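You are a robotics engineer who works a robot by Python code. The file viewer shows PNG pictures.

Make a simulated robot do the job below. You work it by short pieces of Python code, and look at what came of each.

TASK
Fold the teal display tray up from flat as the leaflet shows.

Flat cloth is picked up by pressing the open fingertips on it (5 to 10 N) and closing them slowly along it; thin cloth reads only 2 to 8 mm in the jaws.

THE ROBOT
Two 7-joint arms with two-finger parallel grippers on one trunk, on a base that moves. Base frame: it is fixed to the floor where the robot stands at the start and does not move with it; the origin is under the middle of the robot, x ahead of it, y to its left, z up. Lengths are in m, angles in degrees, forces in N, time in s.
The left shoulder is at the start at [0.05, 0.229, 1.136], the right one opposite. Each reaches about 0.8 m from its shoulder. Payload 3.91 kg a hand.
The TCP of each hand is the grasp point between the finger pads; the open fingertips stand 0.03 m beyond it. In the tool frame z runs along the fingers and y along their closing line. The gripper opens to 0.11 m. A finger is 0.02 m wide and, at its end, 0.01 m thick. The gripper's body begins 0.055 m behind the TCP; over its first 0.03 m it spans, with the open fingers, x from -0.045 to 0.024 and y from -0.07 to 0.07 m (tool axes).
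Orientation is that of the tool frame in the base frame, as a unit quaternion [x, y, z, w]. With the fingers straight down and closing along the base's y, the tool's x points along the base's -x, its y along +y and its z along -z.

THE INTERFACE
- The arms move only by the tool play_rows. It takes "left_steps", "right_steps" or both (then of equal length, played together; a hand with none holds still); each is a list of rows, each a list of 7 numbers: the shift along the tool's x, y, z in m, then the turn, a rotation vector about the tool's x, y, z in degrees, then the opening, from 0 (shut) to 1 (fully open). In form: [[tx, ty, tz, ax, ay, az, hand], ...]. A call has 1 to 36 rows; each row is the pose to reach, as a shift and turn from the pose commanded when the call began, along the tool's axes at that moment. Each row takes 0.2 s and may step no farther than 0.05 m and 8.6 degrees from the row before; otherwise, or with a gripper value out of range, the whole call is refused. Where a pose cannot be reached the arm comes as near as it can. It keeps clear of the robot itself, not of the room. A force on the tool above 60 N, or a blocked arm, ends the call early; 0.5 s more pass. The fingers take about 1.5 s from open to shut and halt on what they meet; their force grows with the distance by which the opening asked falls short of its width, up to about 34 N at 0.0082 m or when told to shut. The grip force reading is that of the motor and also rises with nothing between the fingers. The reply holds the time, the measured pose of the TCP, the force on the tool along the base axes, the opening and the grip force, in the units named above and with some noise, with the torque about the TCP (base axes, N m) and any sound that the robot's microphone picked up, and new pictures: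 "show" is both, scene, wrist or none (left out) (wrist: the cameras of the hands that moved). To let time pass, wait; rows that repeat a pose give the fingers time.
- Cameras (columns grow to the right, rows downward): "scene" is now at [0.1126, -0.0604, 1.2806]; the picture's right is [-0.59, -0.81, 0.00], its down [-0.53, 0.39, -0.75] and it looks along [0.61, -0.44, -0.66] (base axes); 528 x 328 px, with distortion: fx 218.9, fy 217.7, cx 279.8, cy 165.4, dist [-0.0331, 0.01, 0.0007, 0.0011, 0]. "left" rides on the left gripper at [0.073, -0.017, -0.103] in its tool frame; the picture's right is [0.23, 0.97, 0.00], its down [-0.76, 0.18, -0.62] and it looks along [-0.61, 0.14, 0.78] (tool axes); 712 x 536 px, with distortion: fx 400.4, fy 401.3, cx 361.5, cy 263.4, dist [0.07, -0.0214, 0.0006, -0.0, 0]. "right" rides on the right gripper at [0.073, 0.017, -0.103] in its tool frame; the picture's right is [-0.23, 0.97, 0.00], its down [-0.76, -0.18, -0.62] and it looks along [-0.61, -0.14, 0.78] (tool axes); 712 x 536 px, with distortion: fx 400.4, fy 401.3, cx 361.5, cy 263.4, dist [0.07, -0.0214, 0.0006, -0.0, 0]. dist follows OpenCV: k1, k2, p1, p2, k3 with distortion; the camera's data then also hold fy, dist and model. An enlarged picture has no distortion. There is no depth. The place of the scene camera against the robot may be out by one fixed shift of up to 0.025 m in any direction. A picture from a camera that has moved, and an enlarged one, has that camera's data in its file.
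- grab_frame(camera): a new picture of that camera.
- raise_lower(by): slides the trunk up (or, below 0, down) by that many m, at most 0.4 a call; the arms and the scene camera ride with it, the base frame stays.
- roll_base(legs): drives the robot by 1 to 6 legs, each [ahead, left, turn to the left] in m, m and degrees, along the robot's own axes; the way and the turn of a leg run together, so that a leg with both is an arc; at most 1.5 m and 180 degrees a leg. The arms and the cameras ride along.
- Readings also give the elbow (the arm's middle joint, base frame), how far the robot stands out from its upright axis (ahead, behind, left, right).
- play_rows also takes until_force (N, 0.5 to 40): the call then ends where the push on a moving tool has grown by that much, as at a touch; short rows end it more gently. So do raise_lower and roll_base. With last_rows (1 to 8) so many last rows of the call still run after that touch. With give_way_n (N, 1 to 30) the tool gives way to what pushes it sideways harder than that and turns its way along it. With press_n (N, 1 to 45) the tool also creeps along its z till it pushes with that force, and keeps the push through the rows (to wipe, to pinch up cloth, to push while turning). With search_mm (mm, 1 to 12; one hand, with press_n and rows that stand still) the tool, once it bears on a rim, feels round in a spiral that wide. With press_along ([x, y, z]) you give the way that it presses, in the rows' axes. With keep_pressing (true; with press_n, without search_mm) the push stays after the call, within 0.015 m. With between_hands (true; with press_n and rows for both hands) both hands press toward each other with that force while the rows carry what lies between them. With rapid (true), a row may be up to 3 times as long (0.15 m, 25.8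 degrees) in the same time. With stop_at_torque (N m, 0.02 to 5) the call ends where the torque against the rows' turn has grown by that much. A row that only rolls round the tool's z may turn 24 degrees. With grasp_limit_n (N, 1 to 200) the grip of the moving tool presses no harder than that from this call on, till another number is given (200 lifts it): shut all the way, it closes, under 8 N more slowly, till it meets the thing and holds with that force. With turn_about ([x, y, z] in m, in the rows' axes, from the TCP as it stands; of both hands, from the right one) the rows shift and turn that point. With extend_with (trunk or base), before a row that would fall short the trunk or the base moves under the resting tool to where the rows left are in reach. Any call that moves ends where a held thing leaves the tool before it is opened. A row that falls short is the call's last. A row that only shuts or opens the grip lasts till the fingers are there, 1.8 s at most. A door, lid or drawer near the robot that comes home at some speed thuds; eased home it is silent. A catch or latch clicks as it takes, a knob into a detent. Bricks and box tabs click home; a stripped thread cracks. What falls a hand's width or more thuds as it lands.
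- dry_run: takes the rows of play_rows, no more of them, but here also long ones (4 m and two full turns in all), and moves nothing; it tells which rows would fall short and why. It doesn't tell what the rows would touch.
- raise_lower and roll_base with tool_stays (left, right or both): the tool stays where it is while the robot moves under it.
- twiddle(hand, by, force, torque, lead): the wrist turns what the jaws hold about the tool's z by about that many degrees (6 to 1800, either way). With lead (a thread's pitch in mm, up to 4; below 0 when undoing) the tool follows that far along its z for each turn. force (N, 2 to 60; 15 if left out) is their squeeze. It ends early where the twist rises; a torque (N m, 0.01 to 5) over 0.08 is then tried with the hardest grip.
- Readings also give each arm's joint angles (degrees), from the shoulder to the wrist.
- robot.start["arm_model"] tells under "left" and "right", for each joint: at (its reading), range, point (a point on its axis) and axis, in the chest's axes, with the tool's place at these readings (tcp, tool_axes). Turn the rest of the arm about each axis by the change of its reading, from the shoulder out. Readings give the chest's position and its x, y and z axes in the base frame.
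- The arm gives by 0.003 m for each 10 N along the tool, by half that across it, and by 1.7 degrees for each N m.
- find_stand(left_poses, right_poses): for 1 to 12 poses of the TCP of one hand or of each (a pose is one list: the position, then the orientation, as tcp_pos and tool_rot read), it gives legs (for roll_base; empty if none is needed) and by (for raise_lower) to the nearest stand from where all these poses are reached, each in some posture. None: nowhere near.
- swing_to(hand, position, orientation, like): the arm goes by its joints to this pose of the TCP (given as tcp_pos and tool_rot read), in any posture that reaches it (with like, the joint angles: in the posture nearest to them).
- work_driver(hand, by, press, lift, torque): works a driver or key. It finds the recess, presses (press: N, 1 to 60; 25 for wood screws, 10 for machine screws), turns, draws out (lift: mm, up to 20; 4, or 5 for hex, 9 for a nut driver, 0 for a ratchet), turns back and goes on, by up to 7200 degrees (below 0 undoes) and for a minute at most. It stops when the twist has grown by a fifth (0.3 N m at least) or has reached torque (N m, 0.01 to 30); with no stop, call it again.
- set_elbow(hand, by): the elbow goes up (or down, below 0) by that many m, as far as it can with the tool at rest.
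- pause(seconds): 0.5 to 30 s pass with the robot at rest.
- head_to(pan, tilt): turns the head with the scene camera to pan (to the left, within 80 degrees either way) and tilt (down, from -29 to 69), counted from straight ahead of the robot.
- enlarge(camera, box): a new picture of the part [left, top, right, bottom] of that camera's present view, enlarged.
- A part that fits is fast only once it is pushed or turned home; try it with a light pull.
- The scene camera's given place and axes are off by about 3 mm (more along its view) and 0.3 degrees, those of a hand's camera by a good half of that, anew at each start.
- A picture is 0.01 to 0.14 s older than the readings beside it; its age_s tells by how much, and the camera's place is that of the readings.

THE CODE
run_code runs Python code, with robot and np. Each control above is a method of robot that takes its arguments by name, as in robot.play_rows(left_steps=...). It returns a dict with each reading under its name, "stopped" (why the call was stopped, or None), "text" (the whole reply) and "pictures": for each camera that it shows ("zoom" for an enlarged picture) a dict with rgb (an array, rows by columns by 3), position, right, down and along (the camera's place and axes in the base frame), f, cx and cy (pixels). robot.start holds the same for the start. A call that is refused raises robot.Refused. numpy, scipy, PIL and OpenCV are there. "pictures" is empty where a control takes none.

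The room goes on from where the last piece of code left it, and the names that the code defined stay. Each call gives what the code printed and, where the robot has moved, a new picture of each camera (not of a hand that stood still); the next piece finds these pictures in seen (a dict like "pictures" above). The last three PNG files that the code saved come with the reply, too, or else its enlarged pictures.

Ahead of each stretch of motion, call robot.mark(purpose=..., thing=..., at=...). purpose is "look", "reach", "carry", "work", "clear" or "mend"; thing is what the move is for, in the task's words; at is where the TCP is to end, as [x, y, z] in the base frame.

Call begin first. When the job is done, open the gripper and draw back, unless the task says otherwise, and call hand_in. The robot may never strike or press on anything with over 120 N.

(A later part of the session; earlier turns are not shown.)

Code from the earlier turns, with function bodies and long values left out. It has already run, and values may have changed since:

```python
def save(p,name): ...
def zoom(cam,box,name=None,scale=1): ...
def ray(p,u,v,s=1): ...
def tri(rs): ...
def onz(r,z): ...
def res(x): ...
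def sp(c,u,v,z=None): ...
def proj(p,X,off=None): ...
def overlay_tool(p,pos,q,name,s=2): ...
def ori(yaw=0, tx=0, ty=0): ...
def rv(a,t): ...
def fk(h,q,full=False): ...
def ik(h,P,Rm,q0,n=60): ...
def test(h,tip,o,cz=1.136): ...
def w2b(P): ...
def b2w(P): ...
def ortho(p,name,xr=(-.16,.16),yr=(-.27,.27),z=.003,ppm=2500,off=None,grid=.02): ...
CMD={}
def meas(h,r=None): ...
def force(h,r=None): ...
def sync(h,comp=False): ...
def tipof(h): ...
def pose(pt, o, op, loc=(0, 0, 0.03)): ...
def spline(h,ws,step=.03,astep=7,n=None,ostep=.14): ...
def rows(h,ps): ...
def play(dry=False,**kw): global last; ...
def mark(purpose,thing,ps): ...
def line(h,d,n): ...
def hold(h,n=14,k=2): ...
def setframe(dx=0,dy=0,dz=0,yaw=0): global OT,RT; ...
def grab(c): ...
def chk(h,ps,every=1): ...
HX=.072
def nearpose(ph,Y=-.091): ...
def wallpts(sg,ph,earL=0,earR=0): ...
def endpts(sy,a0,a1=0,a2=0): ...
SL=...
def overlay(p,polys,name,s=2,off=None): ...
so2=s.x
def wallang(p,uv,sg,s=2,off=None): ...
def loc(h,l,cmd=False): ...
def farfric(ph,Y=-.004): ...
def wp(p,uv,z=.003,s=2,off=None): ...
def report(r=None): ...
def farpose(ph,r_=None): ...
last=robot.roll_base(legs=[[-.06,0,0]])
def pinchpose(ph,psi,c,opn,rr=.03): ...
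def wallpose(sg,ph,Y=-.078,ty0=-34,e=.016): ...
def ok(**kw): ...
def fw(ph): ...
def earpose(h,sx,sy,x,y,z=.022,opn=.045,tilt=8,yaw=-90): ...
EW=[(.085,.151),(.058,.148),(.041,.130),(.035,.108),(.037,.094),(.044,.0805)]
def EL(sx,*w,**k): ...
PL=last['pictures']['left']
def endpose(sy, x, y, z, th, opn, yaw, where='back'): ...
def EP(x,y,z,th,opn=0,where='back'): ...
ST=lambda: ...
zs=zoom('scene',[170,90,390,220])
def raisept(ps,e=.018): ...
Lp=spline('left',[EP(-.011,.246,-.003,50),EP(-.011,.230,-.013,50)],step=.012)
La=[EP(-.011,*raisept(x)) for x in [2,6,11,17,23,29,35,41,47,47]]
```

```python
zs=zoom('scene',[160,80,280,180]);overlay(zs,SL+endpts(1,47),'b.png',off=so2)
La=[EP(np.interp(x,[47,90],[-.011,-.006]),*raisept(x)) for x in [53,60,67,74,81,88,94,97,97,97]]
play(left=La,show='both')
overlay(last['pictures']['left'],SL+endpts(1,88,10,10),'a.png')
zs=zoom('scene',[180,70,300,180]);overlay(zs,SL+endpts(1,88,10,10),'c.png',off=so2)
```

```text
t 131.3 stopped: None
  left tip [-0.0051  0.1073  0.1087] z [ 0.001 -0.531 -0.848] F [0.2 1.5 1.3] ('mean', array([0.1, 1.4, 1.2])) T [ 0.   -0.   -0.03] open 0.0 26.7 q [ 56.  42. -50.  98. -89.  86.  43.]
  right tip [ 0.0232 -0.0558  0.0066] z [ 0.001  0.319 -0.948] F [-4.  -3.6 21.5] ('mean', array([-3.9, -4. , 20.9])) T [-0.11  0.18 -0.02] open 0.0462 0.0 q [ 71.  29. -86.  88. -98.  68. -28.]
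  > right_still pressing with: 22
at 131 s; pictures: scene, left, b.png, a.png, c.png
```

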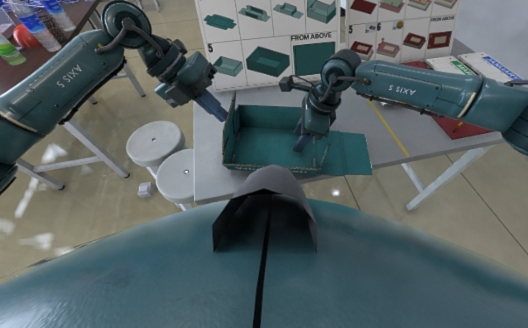

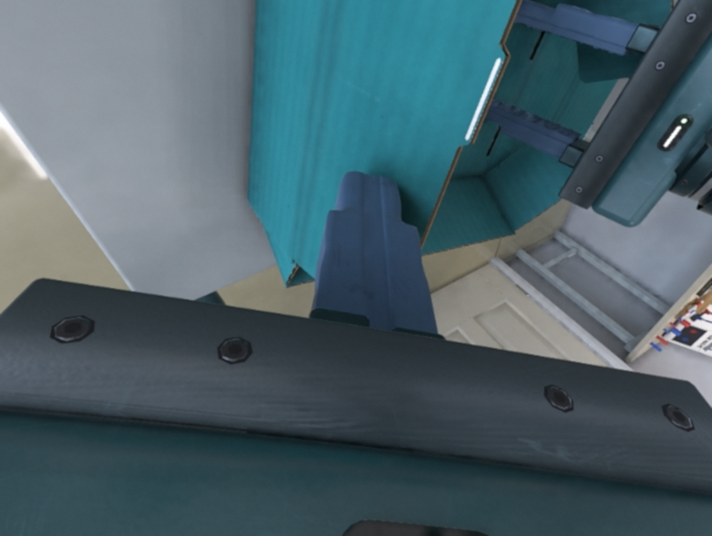

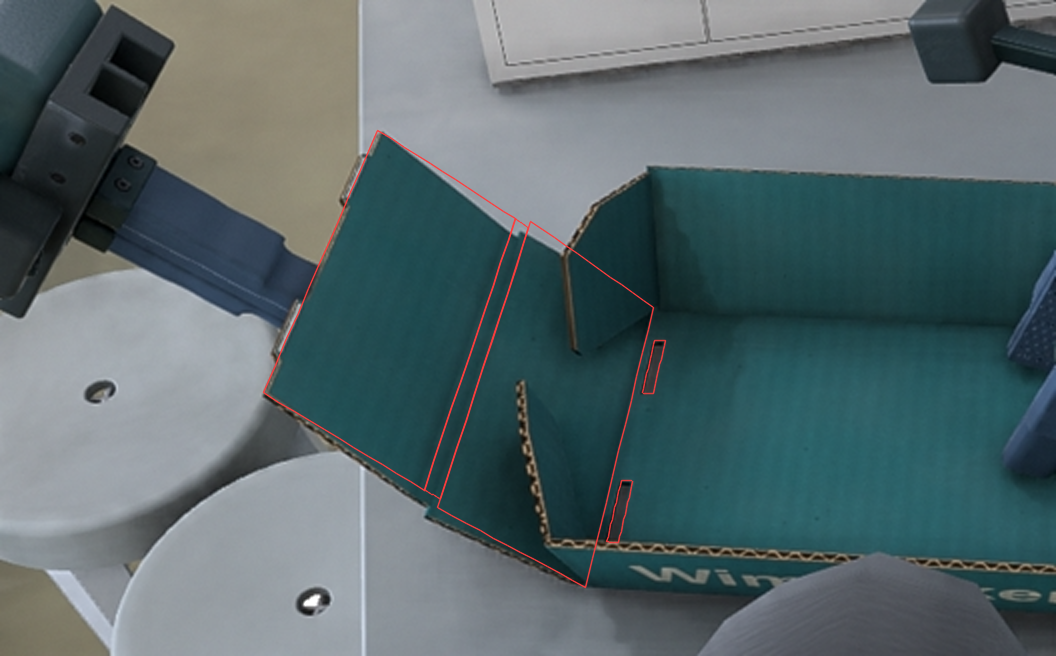

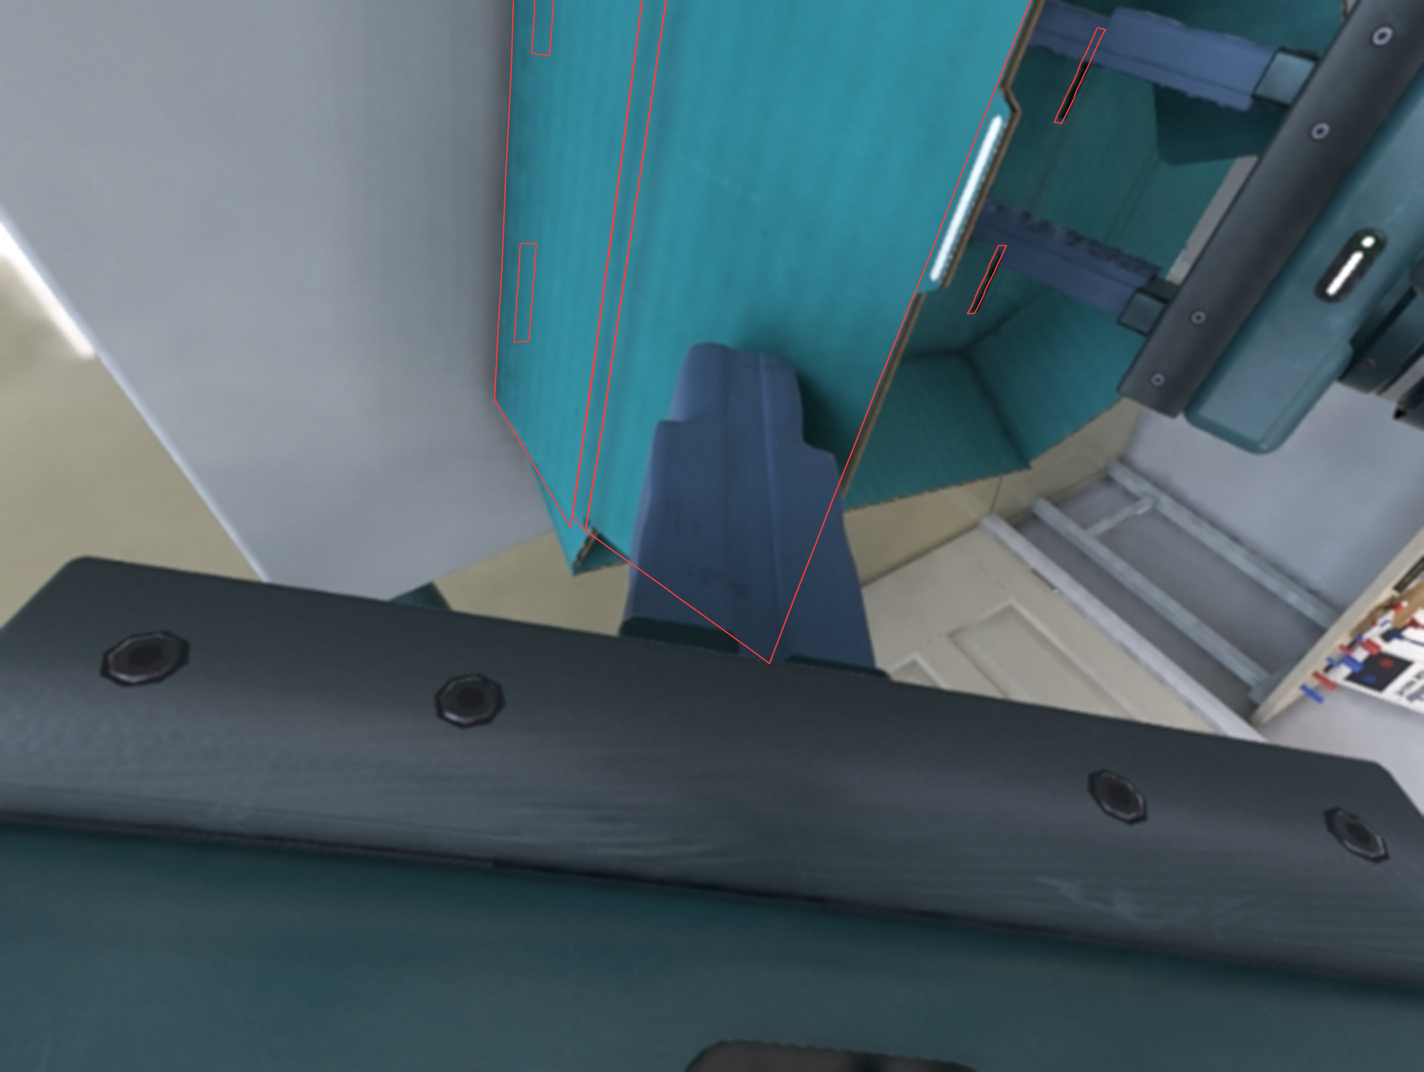

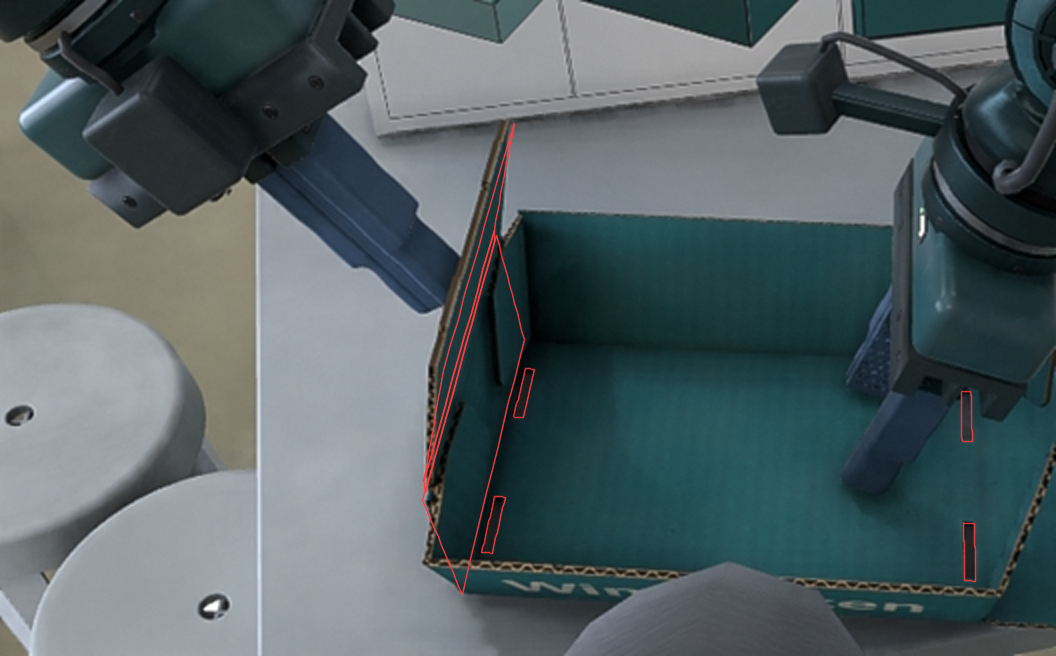

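```python
print(wallang(zs,(700,578),-1,off=so2),wallang(zs,(700,220),1,off=so2))
z1=zoom('scene',[210,95,260,178]);overlay(z1,endpts(1,90,8,8)+wallpts(1,67,90,61)+wallpts(-1,70,90,70),'a.png',3,off=so2)
z2=zoom('scene',[285,100,350,180]);overlay(z2,wallpts(1,67,90,61)+wallpts(-1,70,90,70),'b.png',3,off=so2)
z3=zoom('left',[470,0,660,250]);overlay(z3,wallpts(1,67,90,61)+wallpts(-1,70,90,70),'c.png',2)
```

```text
66.53391524441798 66.0428916248449
at 131 s; pictures: a.png, b.png, c.png
```

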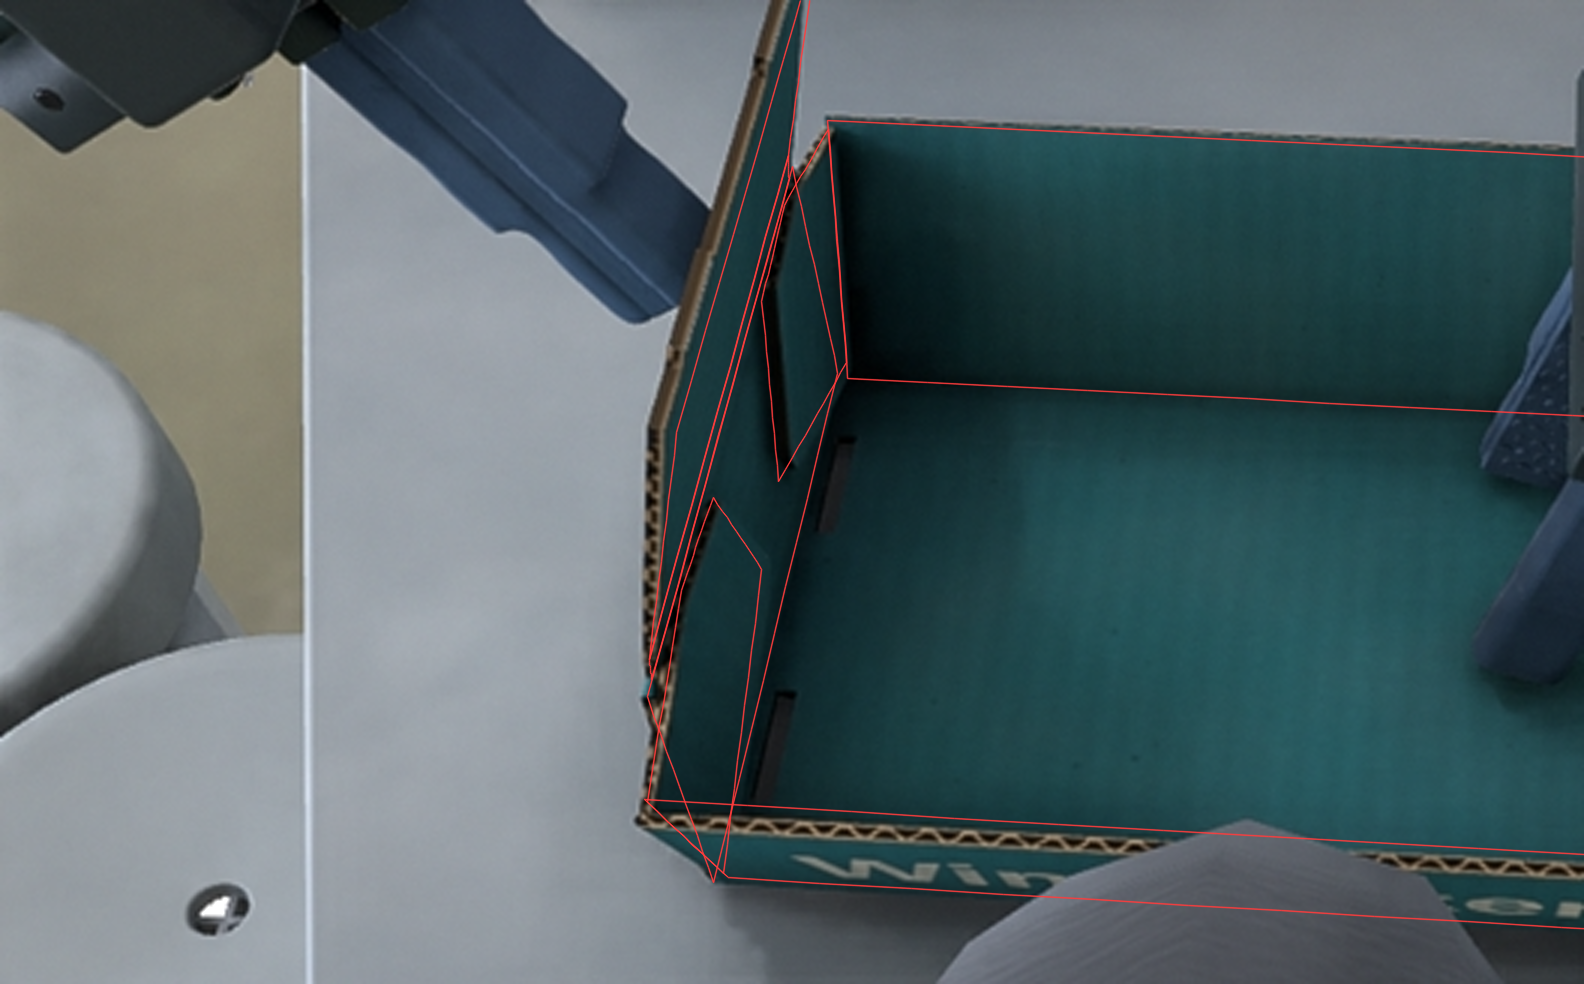

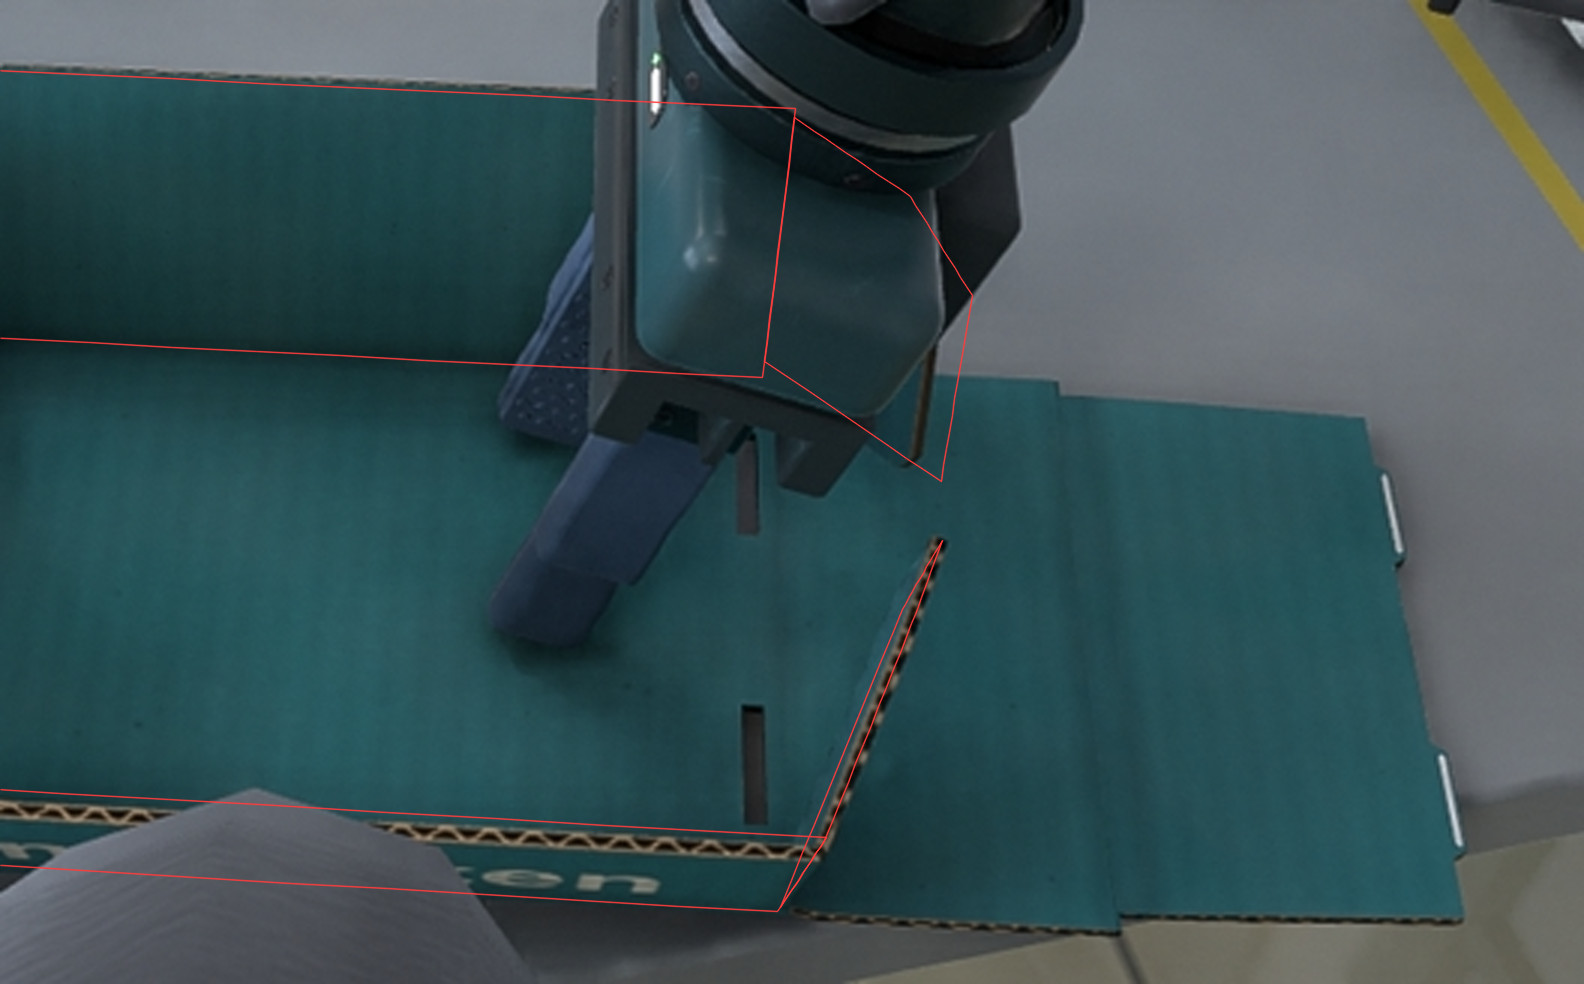

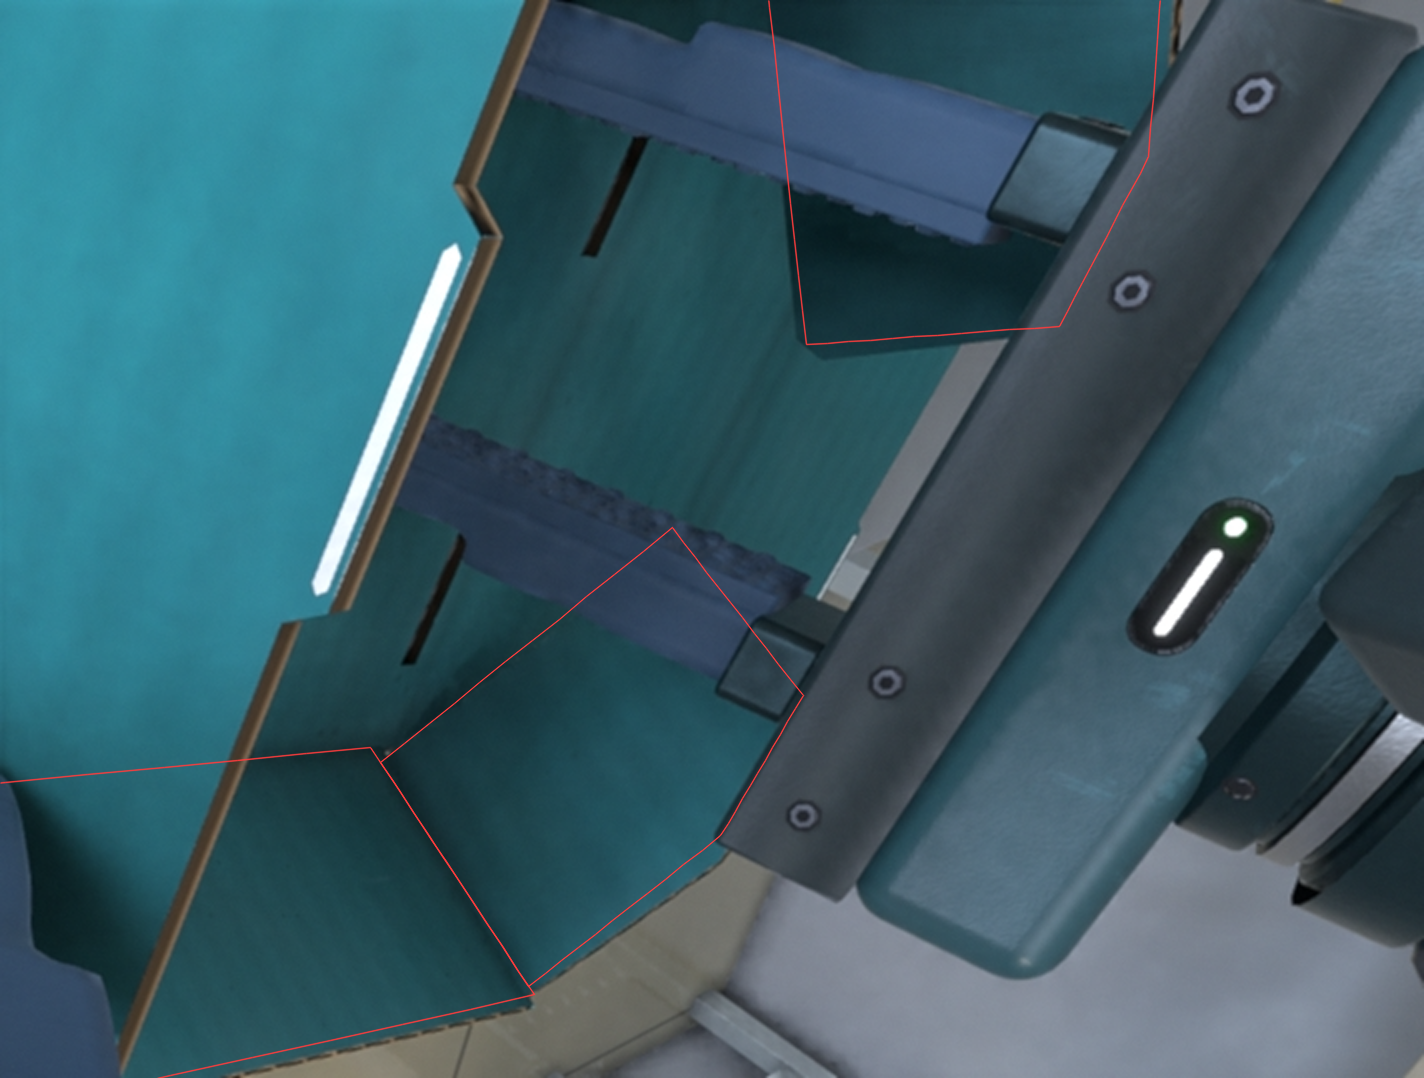

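```python
La=[EP(-.005,*raisept(x)) for x in [91,80,68,56,45,36,31]]
mark('clear','left end wall, while the other hand changes its hold',La);play(left=La)
p,R=meas('right');CMD['right']=(p-force('right')*.00045,R)
Rp=spline('right',[pose([.018,-.056,.03],(-90,13,0),.06),pose([.004,-.075,.078],(-90,4,0),.095),pose([0,-.119,.084],(-90,0,0),.11)],step=.022)
mark('reach','right ears of the teal display tray',Rp);play(right=Rp,show='both')
ST=lambda a=67: SL+wallpts(1,a,71,69)+wallpts(-1,a,70,70)
overlay(last['pictures']['right'],ST(),'a.png')
zs=zoom('scene',[170,90,390,220]);overlay(zs,ST()+endpts(1,31)+endpts(-1,0),'b.png',off=so2)
```

```text
t 133.1 stopped: None
  left tip [-0.006   0.2165  0.0489] z [-0.002 -0.766 -0.643] F [-0.2  0.1 -0.9]  T [ 0.01 -0.   -0.01] open 0.0 25.9 q [ 40.  51. -40.  80. -70.  83.   9.]
  right tip [ 0.0232 -0.0558  0.0066] z [ 0.001  0.319 -0.948] F [-4.4 -3.  21.5]  T [-0.1   0.19 -0.02] open 0.0462 0.0 q [ 71.  29. -86.  88. -98.  68. -28.]
  > right_still pressing with: 22
t 135.8 stopped: None
  left tip [-0.0051  0.2167  0.0494] z [-0.003 -0.766 -0.643] F [ 0.2 -0.1 -0.4]  T [-0.01 -0.01 -0.02] open 0.0 26.3 q [ 40.  51. -40.  80. -71.  83.   9.]
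  right tip [-0.0027 -0.1188  0.0812] z [ 0.001 -0.007 -1.   ] F [ 0.1  0.7 -0.2]  T [0.05 0.01 0.  ] open 0.1097 0.0 q [ 83.  31. -88.  99. -96.  90. -19.]
at 136 s; pictures: scene, right, left, a.png, b.png
```

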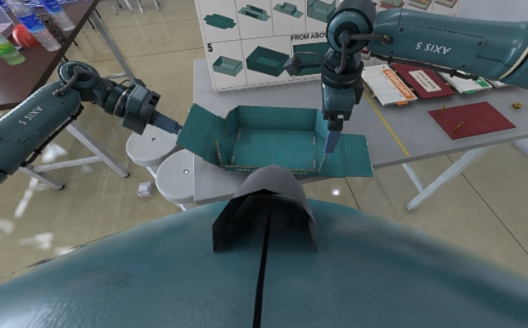

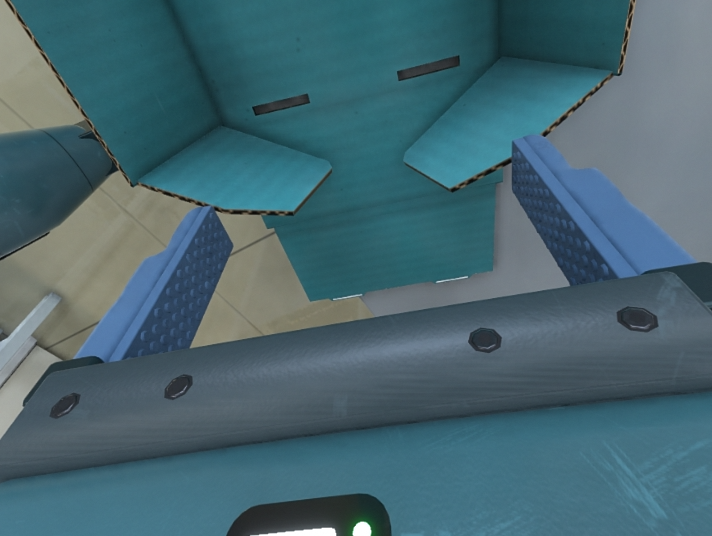

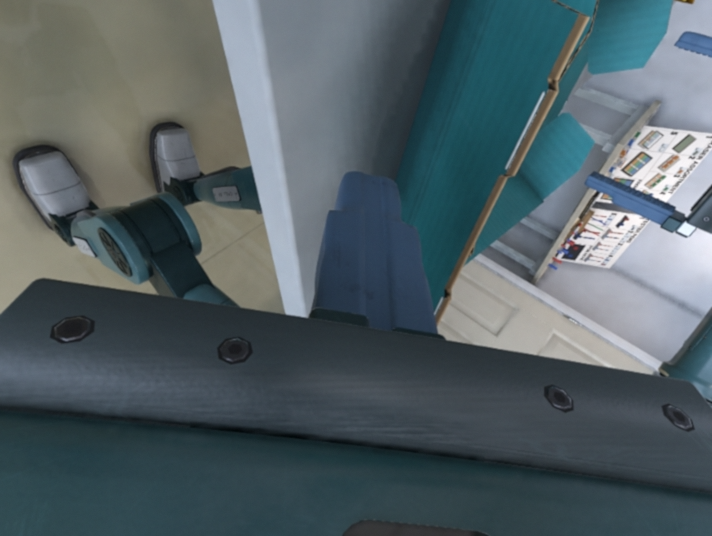

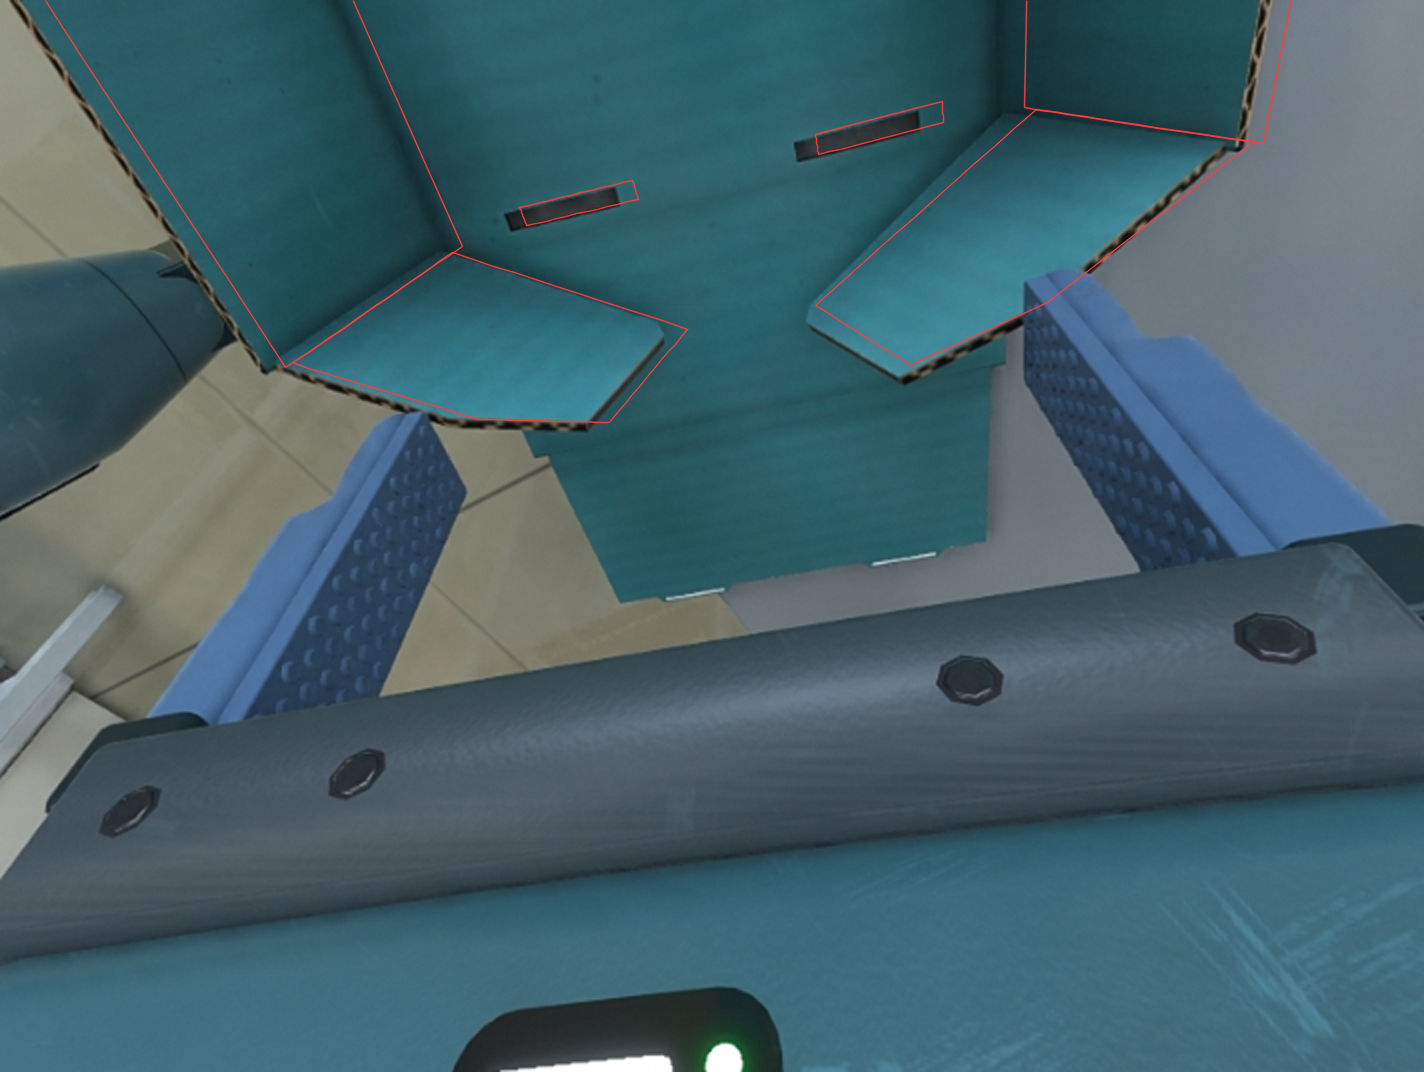

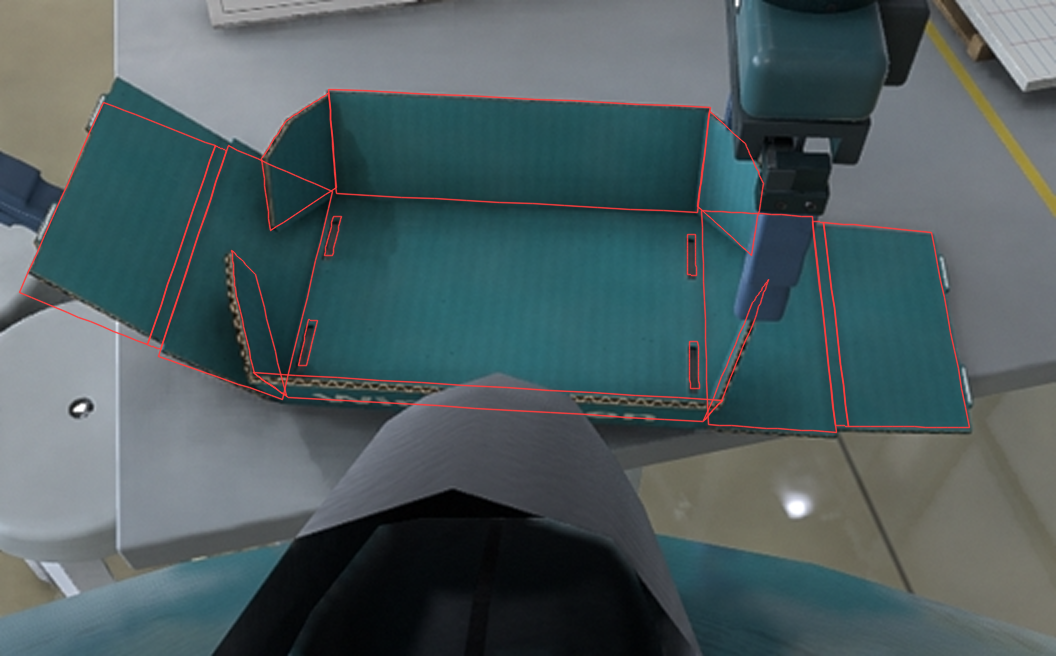

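```python
PR=last['pictures']['right']
print([wp(PR,uv) for uv in [(509,232),(919,129)]],wp(PR,(470,424),.0716))
setframe(dx=-.0025);sync('right');sync('left')
def earpress(ph,x0=-.0015,y=-.121,yaw=-90):
    a=np.radians(ph);X=HX+.059*np.cos(a)-.0404*np.sin(a);z=.0015+.059*np.sin(a)+.0404*np.cos(a)
    return pose([x0,y,z],(yaw,0,0),min(.11,2*(X-.002)))
Rp=[pose([-.001,-.120,.077],(-90,0,0),.11),pose([-.0015,-.121,.073],(-90,0,0),.11),pose([-.0015,-.121,.0705],(-90,0,0),.11)]
Rp+=[(p-[0,0,.0012],R,o) for p,R,o in [earpress(x) for x in [70,73,76,79,82,85,88,90.5,90.5,90.5]]]
mark('work','draw the long walls upright by the right ears',Rp);play(right=Rp,until_force=25,show='both')
overlay(last['pictures']['right'],ST(90),'a.png')
zs=zoom('scene',[170,90,390,220]);overlay(zs,ST(90)+endpts(1,31)+endpts(-1,0),'b.png',off=so2)
```

```text
[array([-0.058 , -0.1052,  0.003 ]), array([ 0.0474, -0.1047,  0.003 ])] [-0.0584 -0.1211  0.0716]
t 138.8 stopped: None
  left tip [-0.0029  0.2167  0.0494] z [-0.001 -0.766 -0.643] F [ 0.4  0.9 -0.5] ('mean', array([ 0.4,  0. , -0.1])) T [ 0.03 -0.   -0.01] open 0.0 26.1 q [ 40.  51. -40.  80. -71.  83.   9.]
  right tip [-0.0019 -0.1211  0.0637] z [-0.003  0.004 -1.   ] F [-0.9 -1.9  8.1] ('mean', array([-0.1, -1.1,  7.7])) T [-0.    0.07 -0.04] open 0.0579 0.0 q [ 82.  32. -89.  99. -97.  88. -19.]
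at 139 s; pictures: scene, right, a.png, b.png
```

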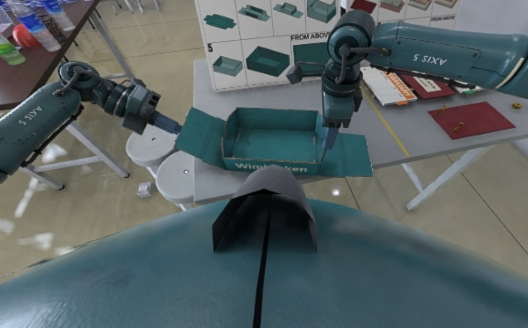

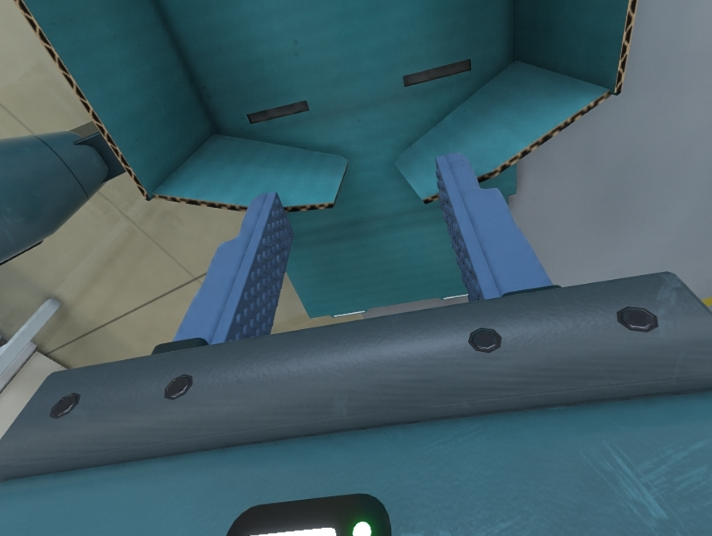

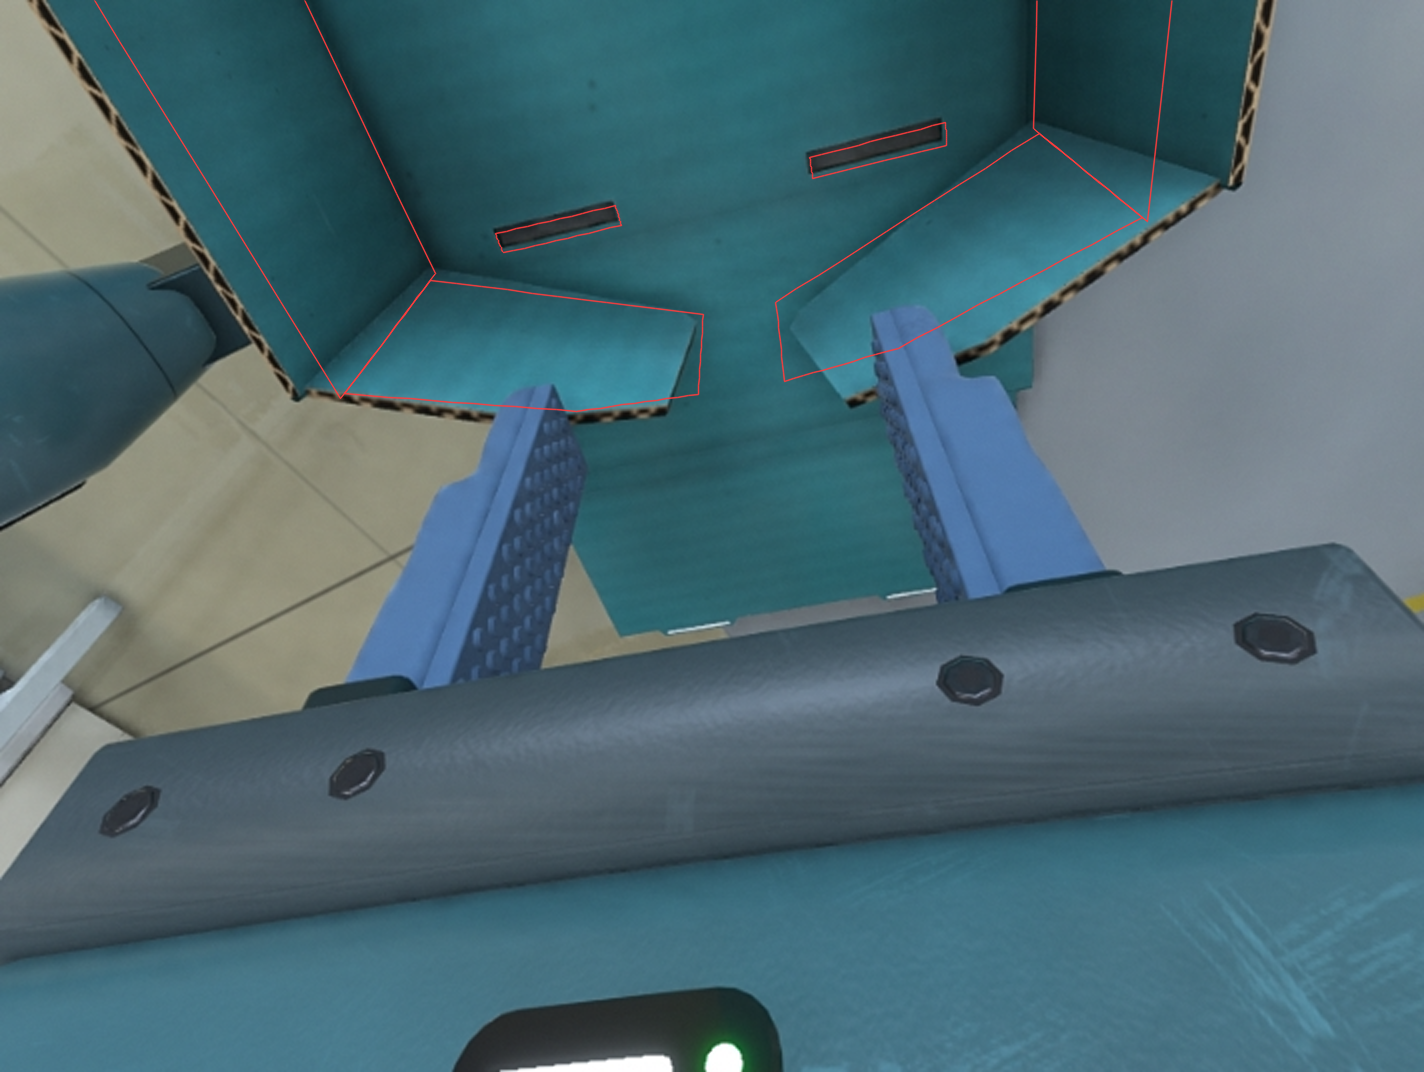

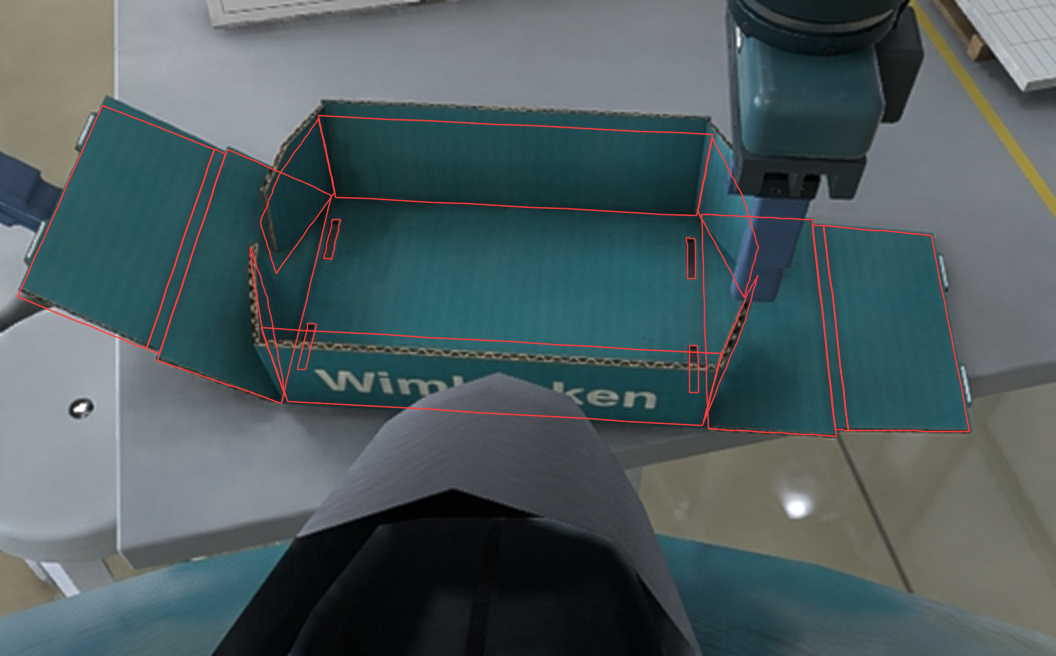

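```python
La=[EP(np.interp(x,[31,70],[-.003,0]),*raisept(x)) for x in [35,41,48,55,62,69,76,81,81,81]]
mark('work','raise the left end wall',La);play(left=La,show='both')
PR=grab('right');overlay(PR,ST(80),'a.png')
zs=zoom('scene',[170,80,390,210]);overlay(zs,ST(80)+endpts(1,75,6,6)+endpts(-1,0),'b.png',off=so2)
```

```text
t 141.7 stopped: None
  left tip [-0.0007  0.134   0.1081] z [ 0.001 -0.593 -0.805] F [0.4 0.5 0.2] ('mean', array([0.4, 0.5, 0. ])) T [ 0.04 -0.02  0.01] open 0.0 26.0 q [ 53.  46. -47.  96. -84.  84.  37.]
  right tip [-0.0017 -0.1214  0.0635] z [ 0.     0.004 -1.   ] F [ 1.8 -1.   7.8] ('mean', array([ 1.3, -1.8,  8.2])) T [-0.01  0.1   0.07] open 0.0579 0.1 q [ 82.  32. -89.  99. -97.  88. -19.]
at 142 s; pictures: scene, left, a.png, b.png
```

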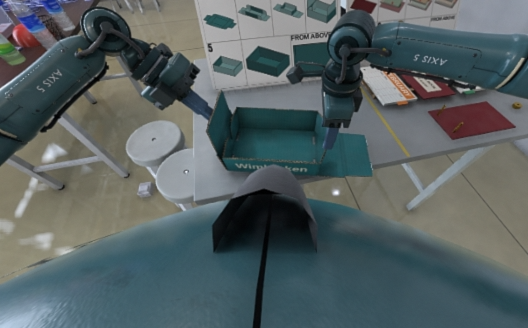

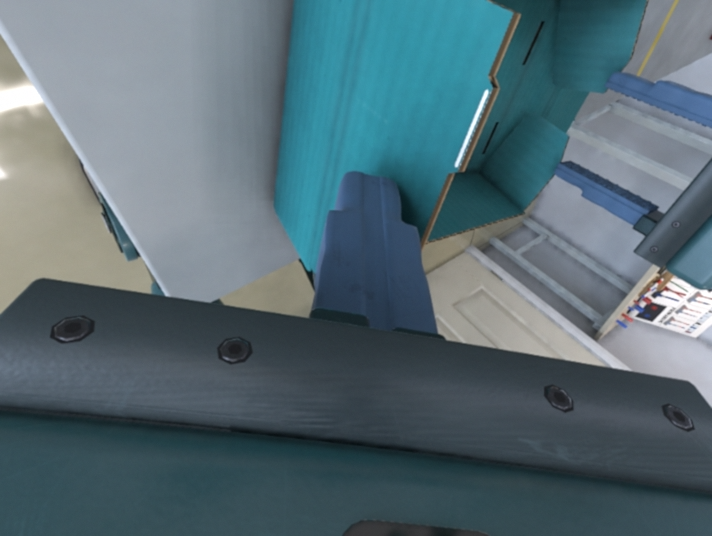

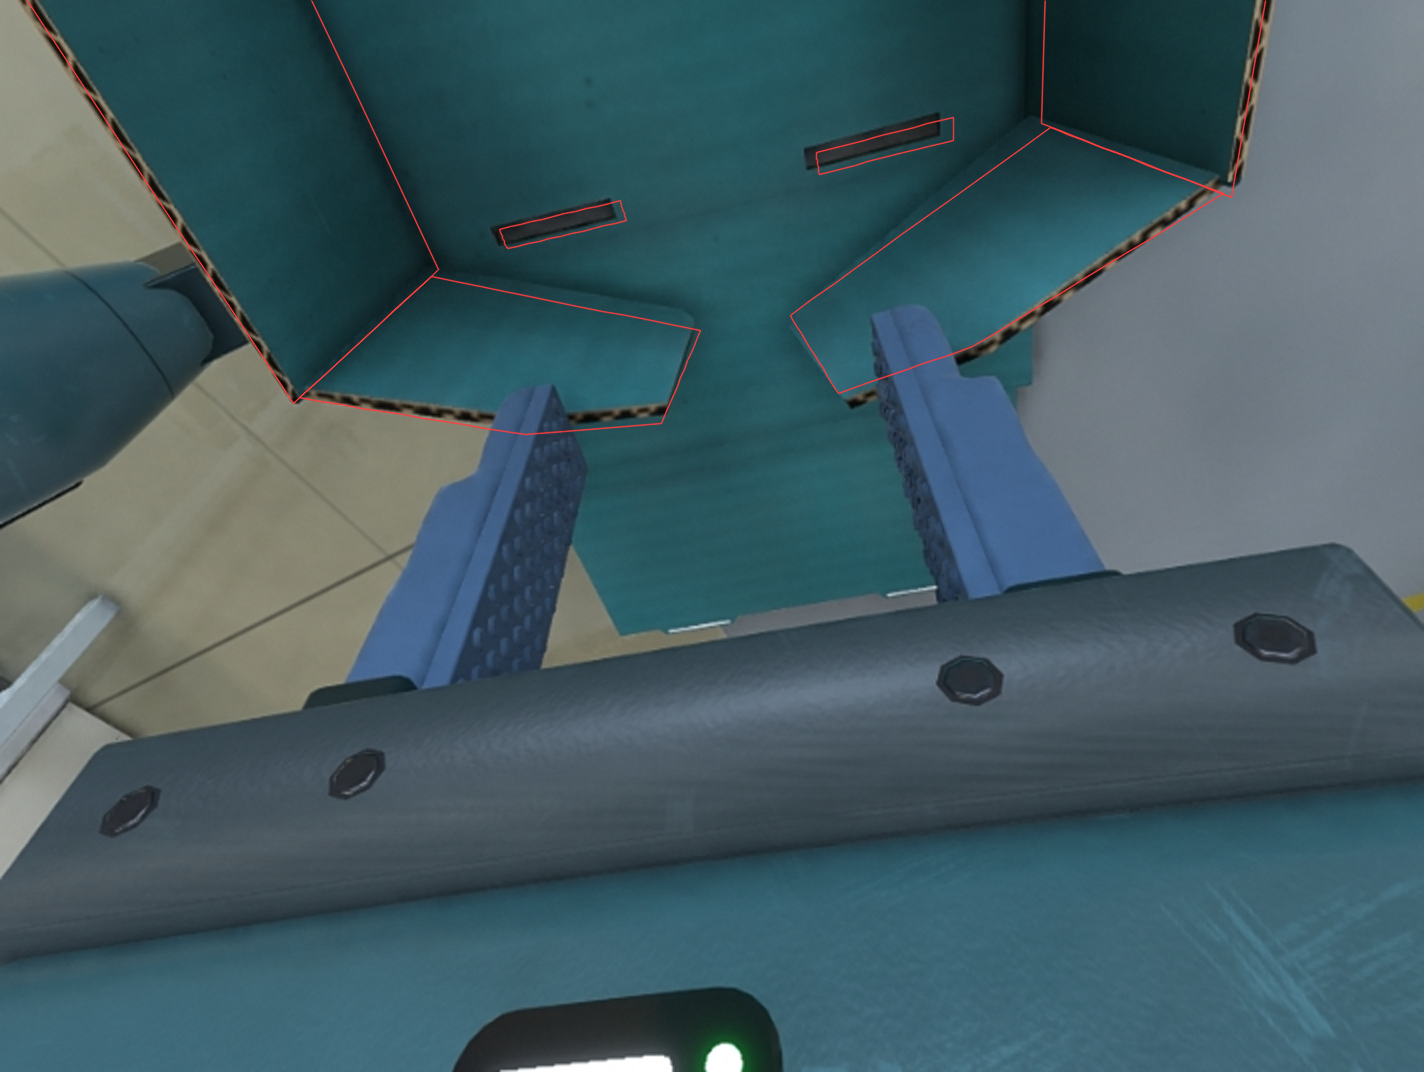

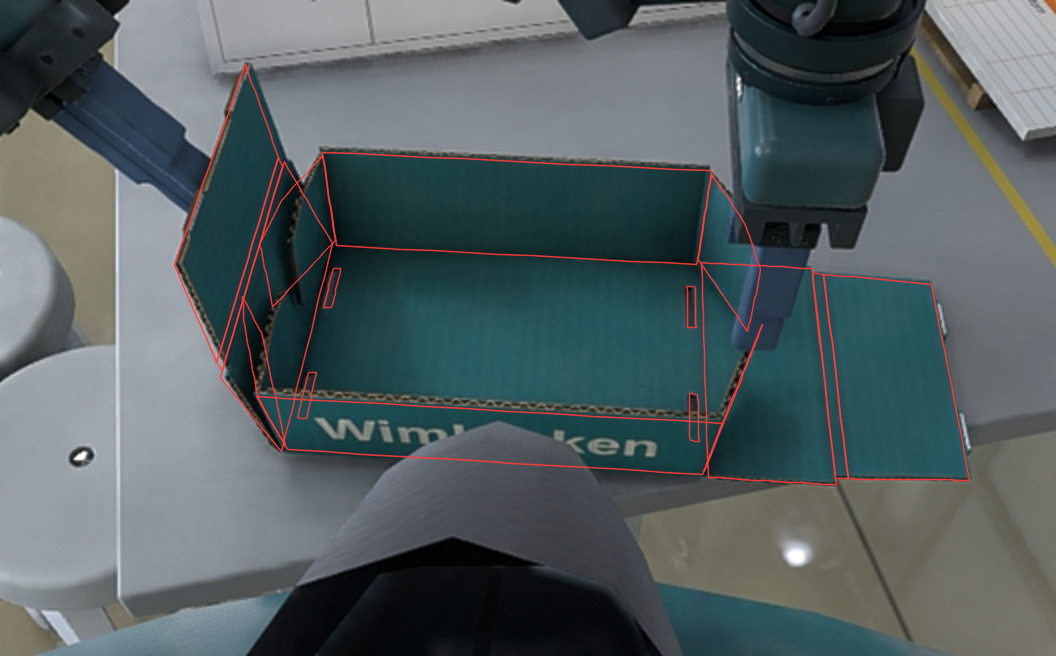

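```python
Rp=[pose([-.0015-.0012*s_,-.1215,.058-.0095*s_],(-90,0,3*s_),.057-.023*s_) for s_ in np.linspace(0,1,8)]
Rp+=Rp[-1:]*2
mark('work','draw the long walls upright by the right ears',Rp);play(right=Rp,until_force=16,show='both')
overlay(last['pictures']['right'],ST(90),'a.png')
zs=zoom('scene',[170,80,390,210]);overlay(zs,ST(90)+endpts(1,75,6,6)+endpts(-1,0),'b.png',off=so2)
zoom('left',[500,20,680,220],'c.png');
```

```text
t 143.8 stopped: None
  left tip [-0.002   0.1324  0.1075] z [ 0.    -0.597 -0.803] F [-0.1  1.3  0.4] ('mean', array([ 0.8,  0.4, -0.2])) T [-0.01 -0.02 -0.01] open 0.0 27.0 q [ 53.  46. -47.  96. -84.  84.  36.]
  right tip [-0.0035 -0.122   0.0569] z [-0.063  0.009 -0.998] F [-2.3 -0.4 14.7] ('mean', array([-3.1, -0.4, 14.3])) T [0.01 0.34 0.01] open 0.0339 0.4 q [ 80.  31. -88.  96. -95.  88. -22.]
at 144 s; pictures: scene, right, a.png, b.png, c.png
```

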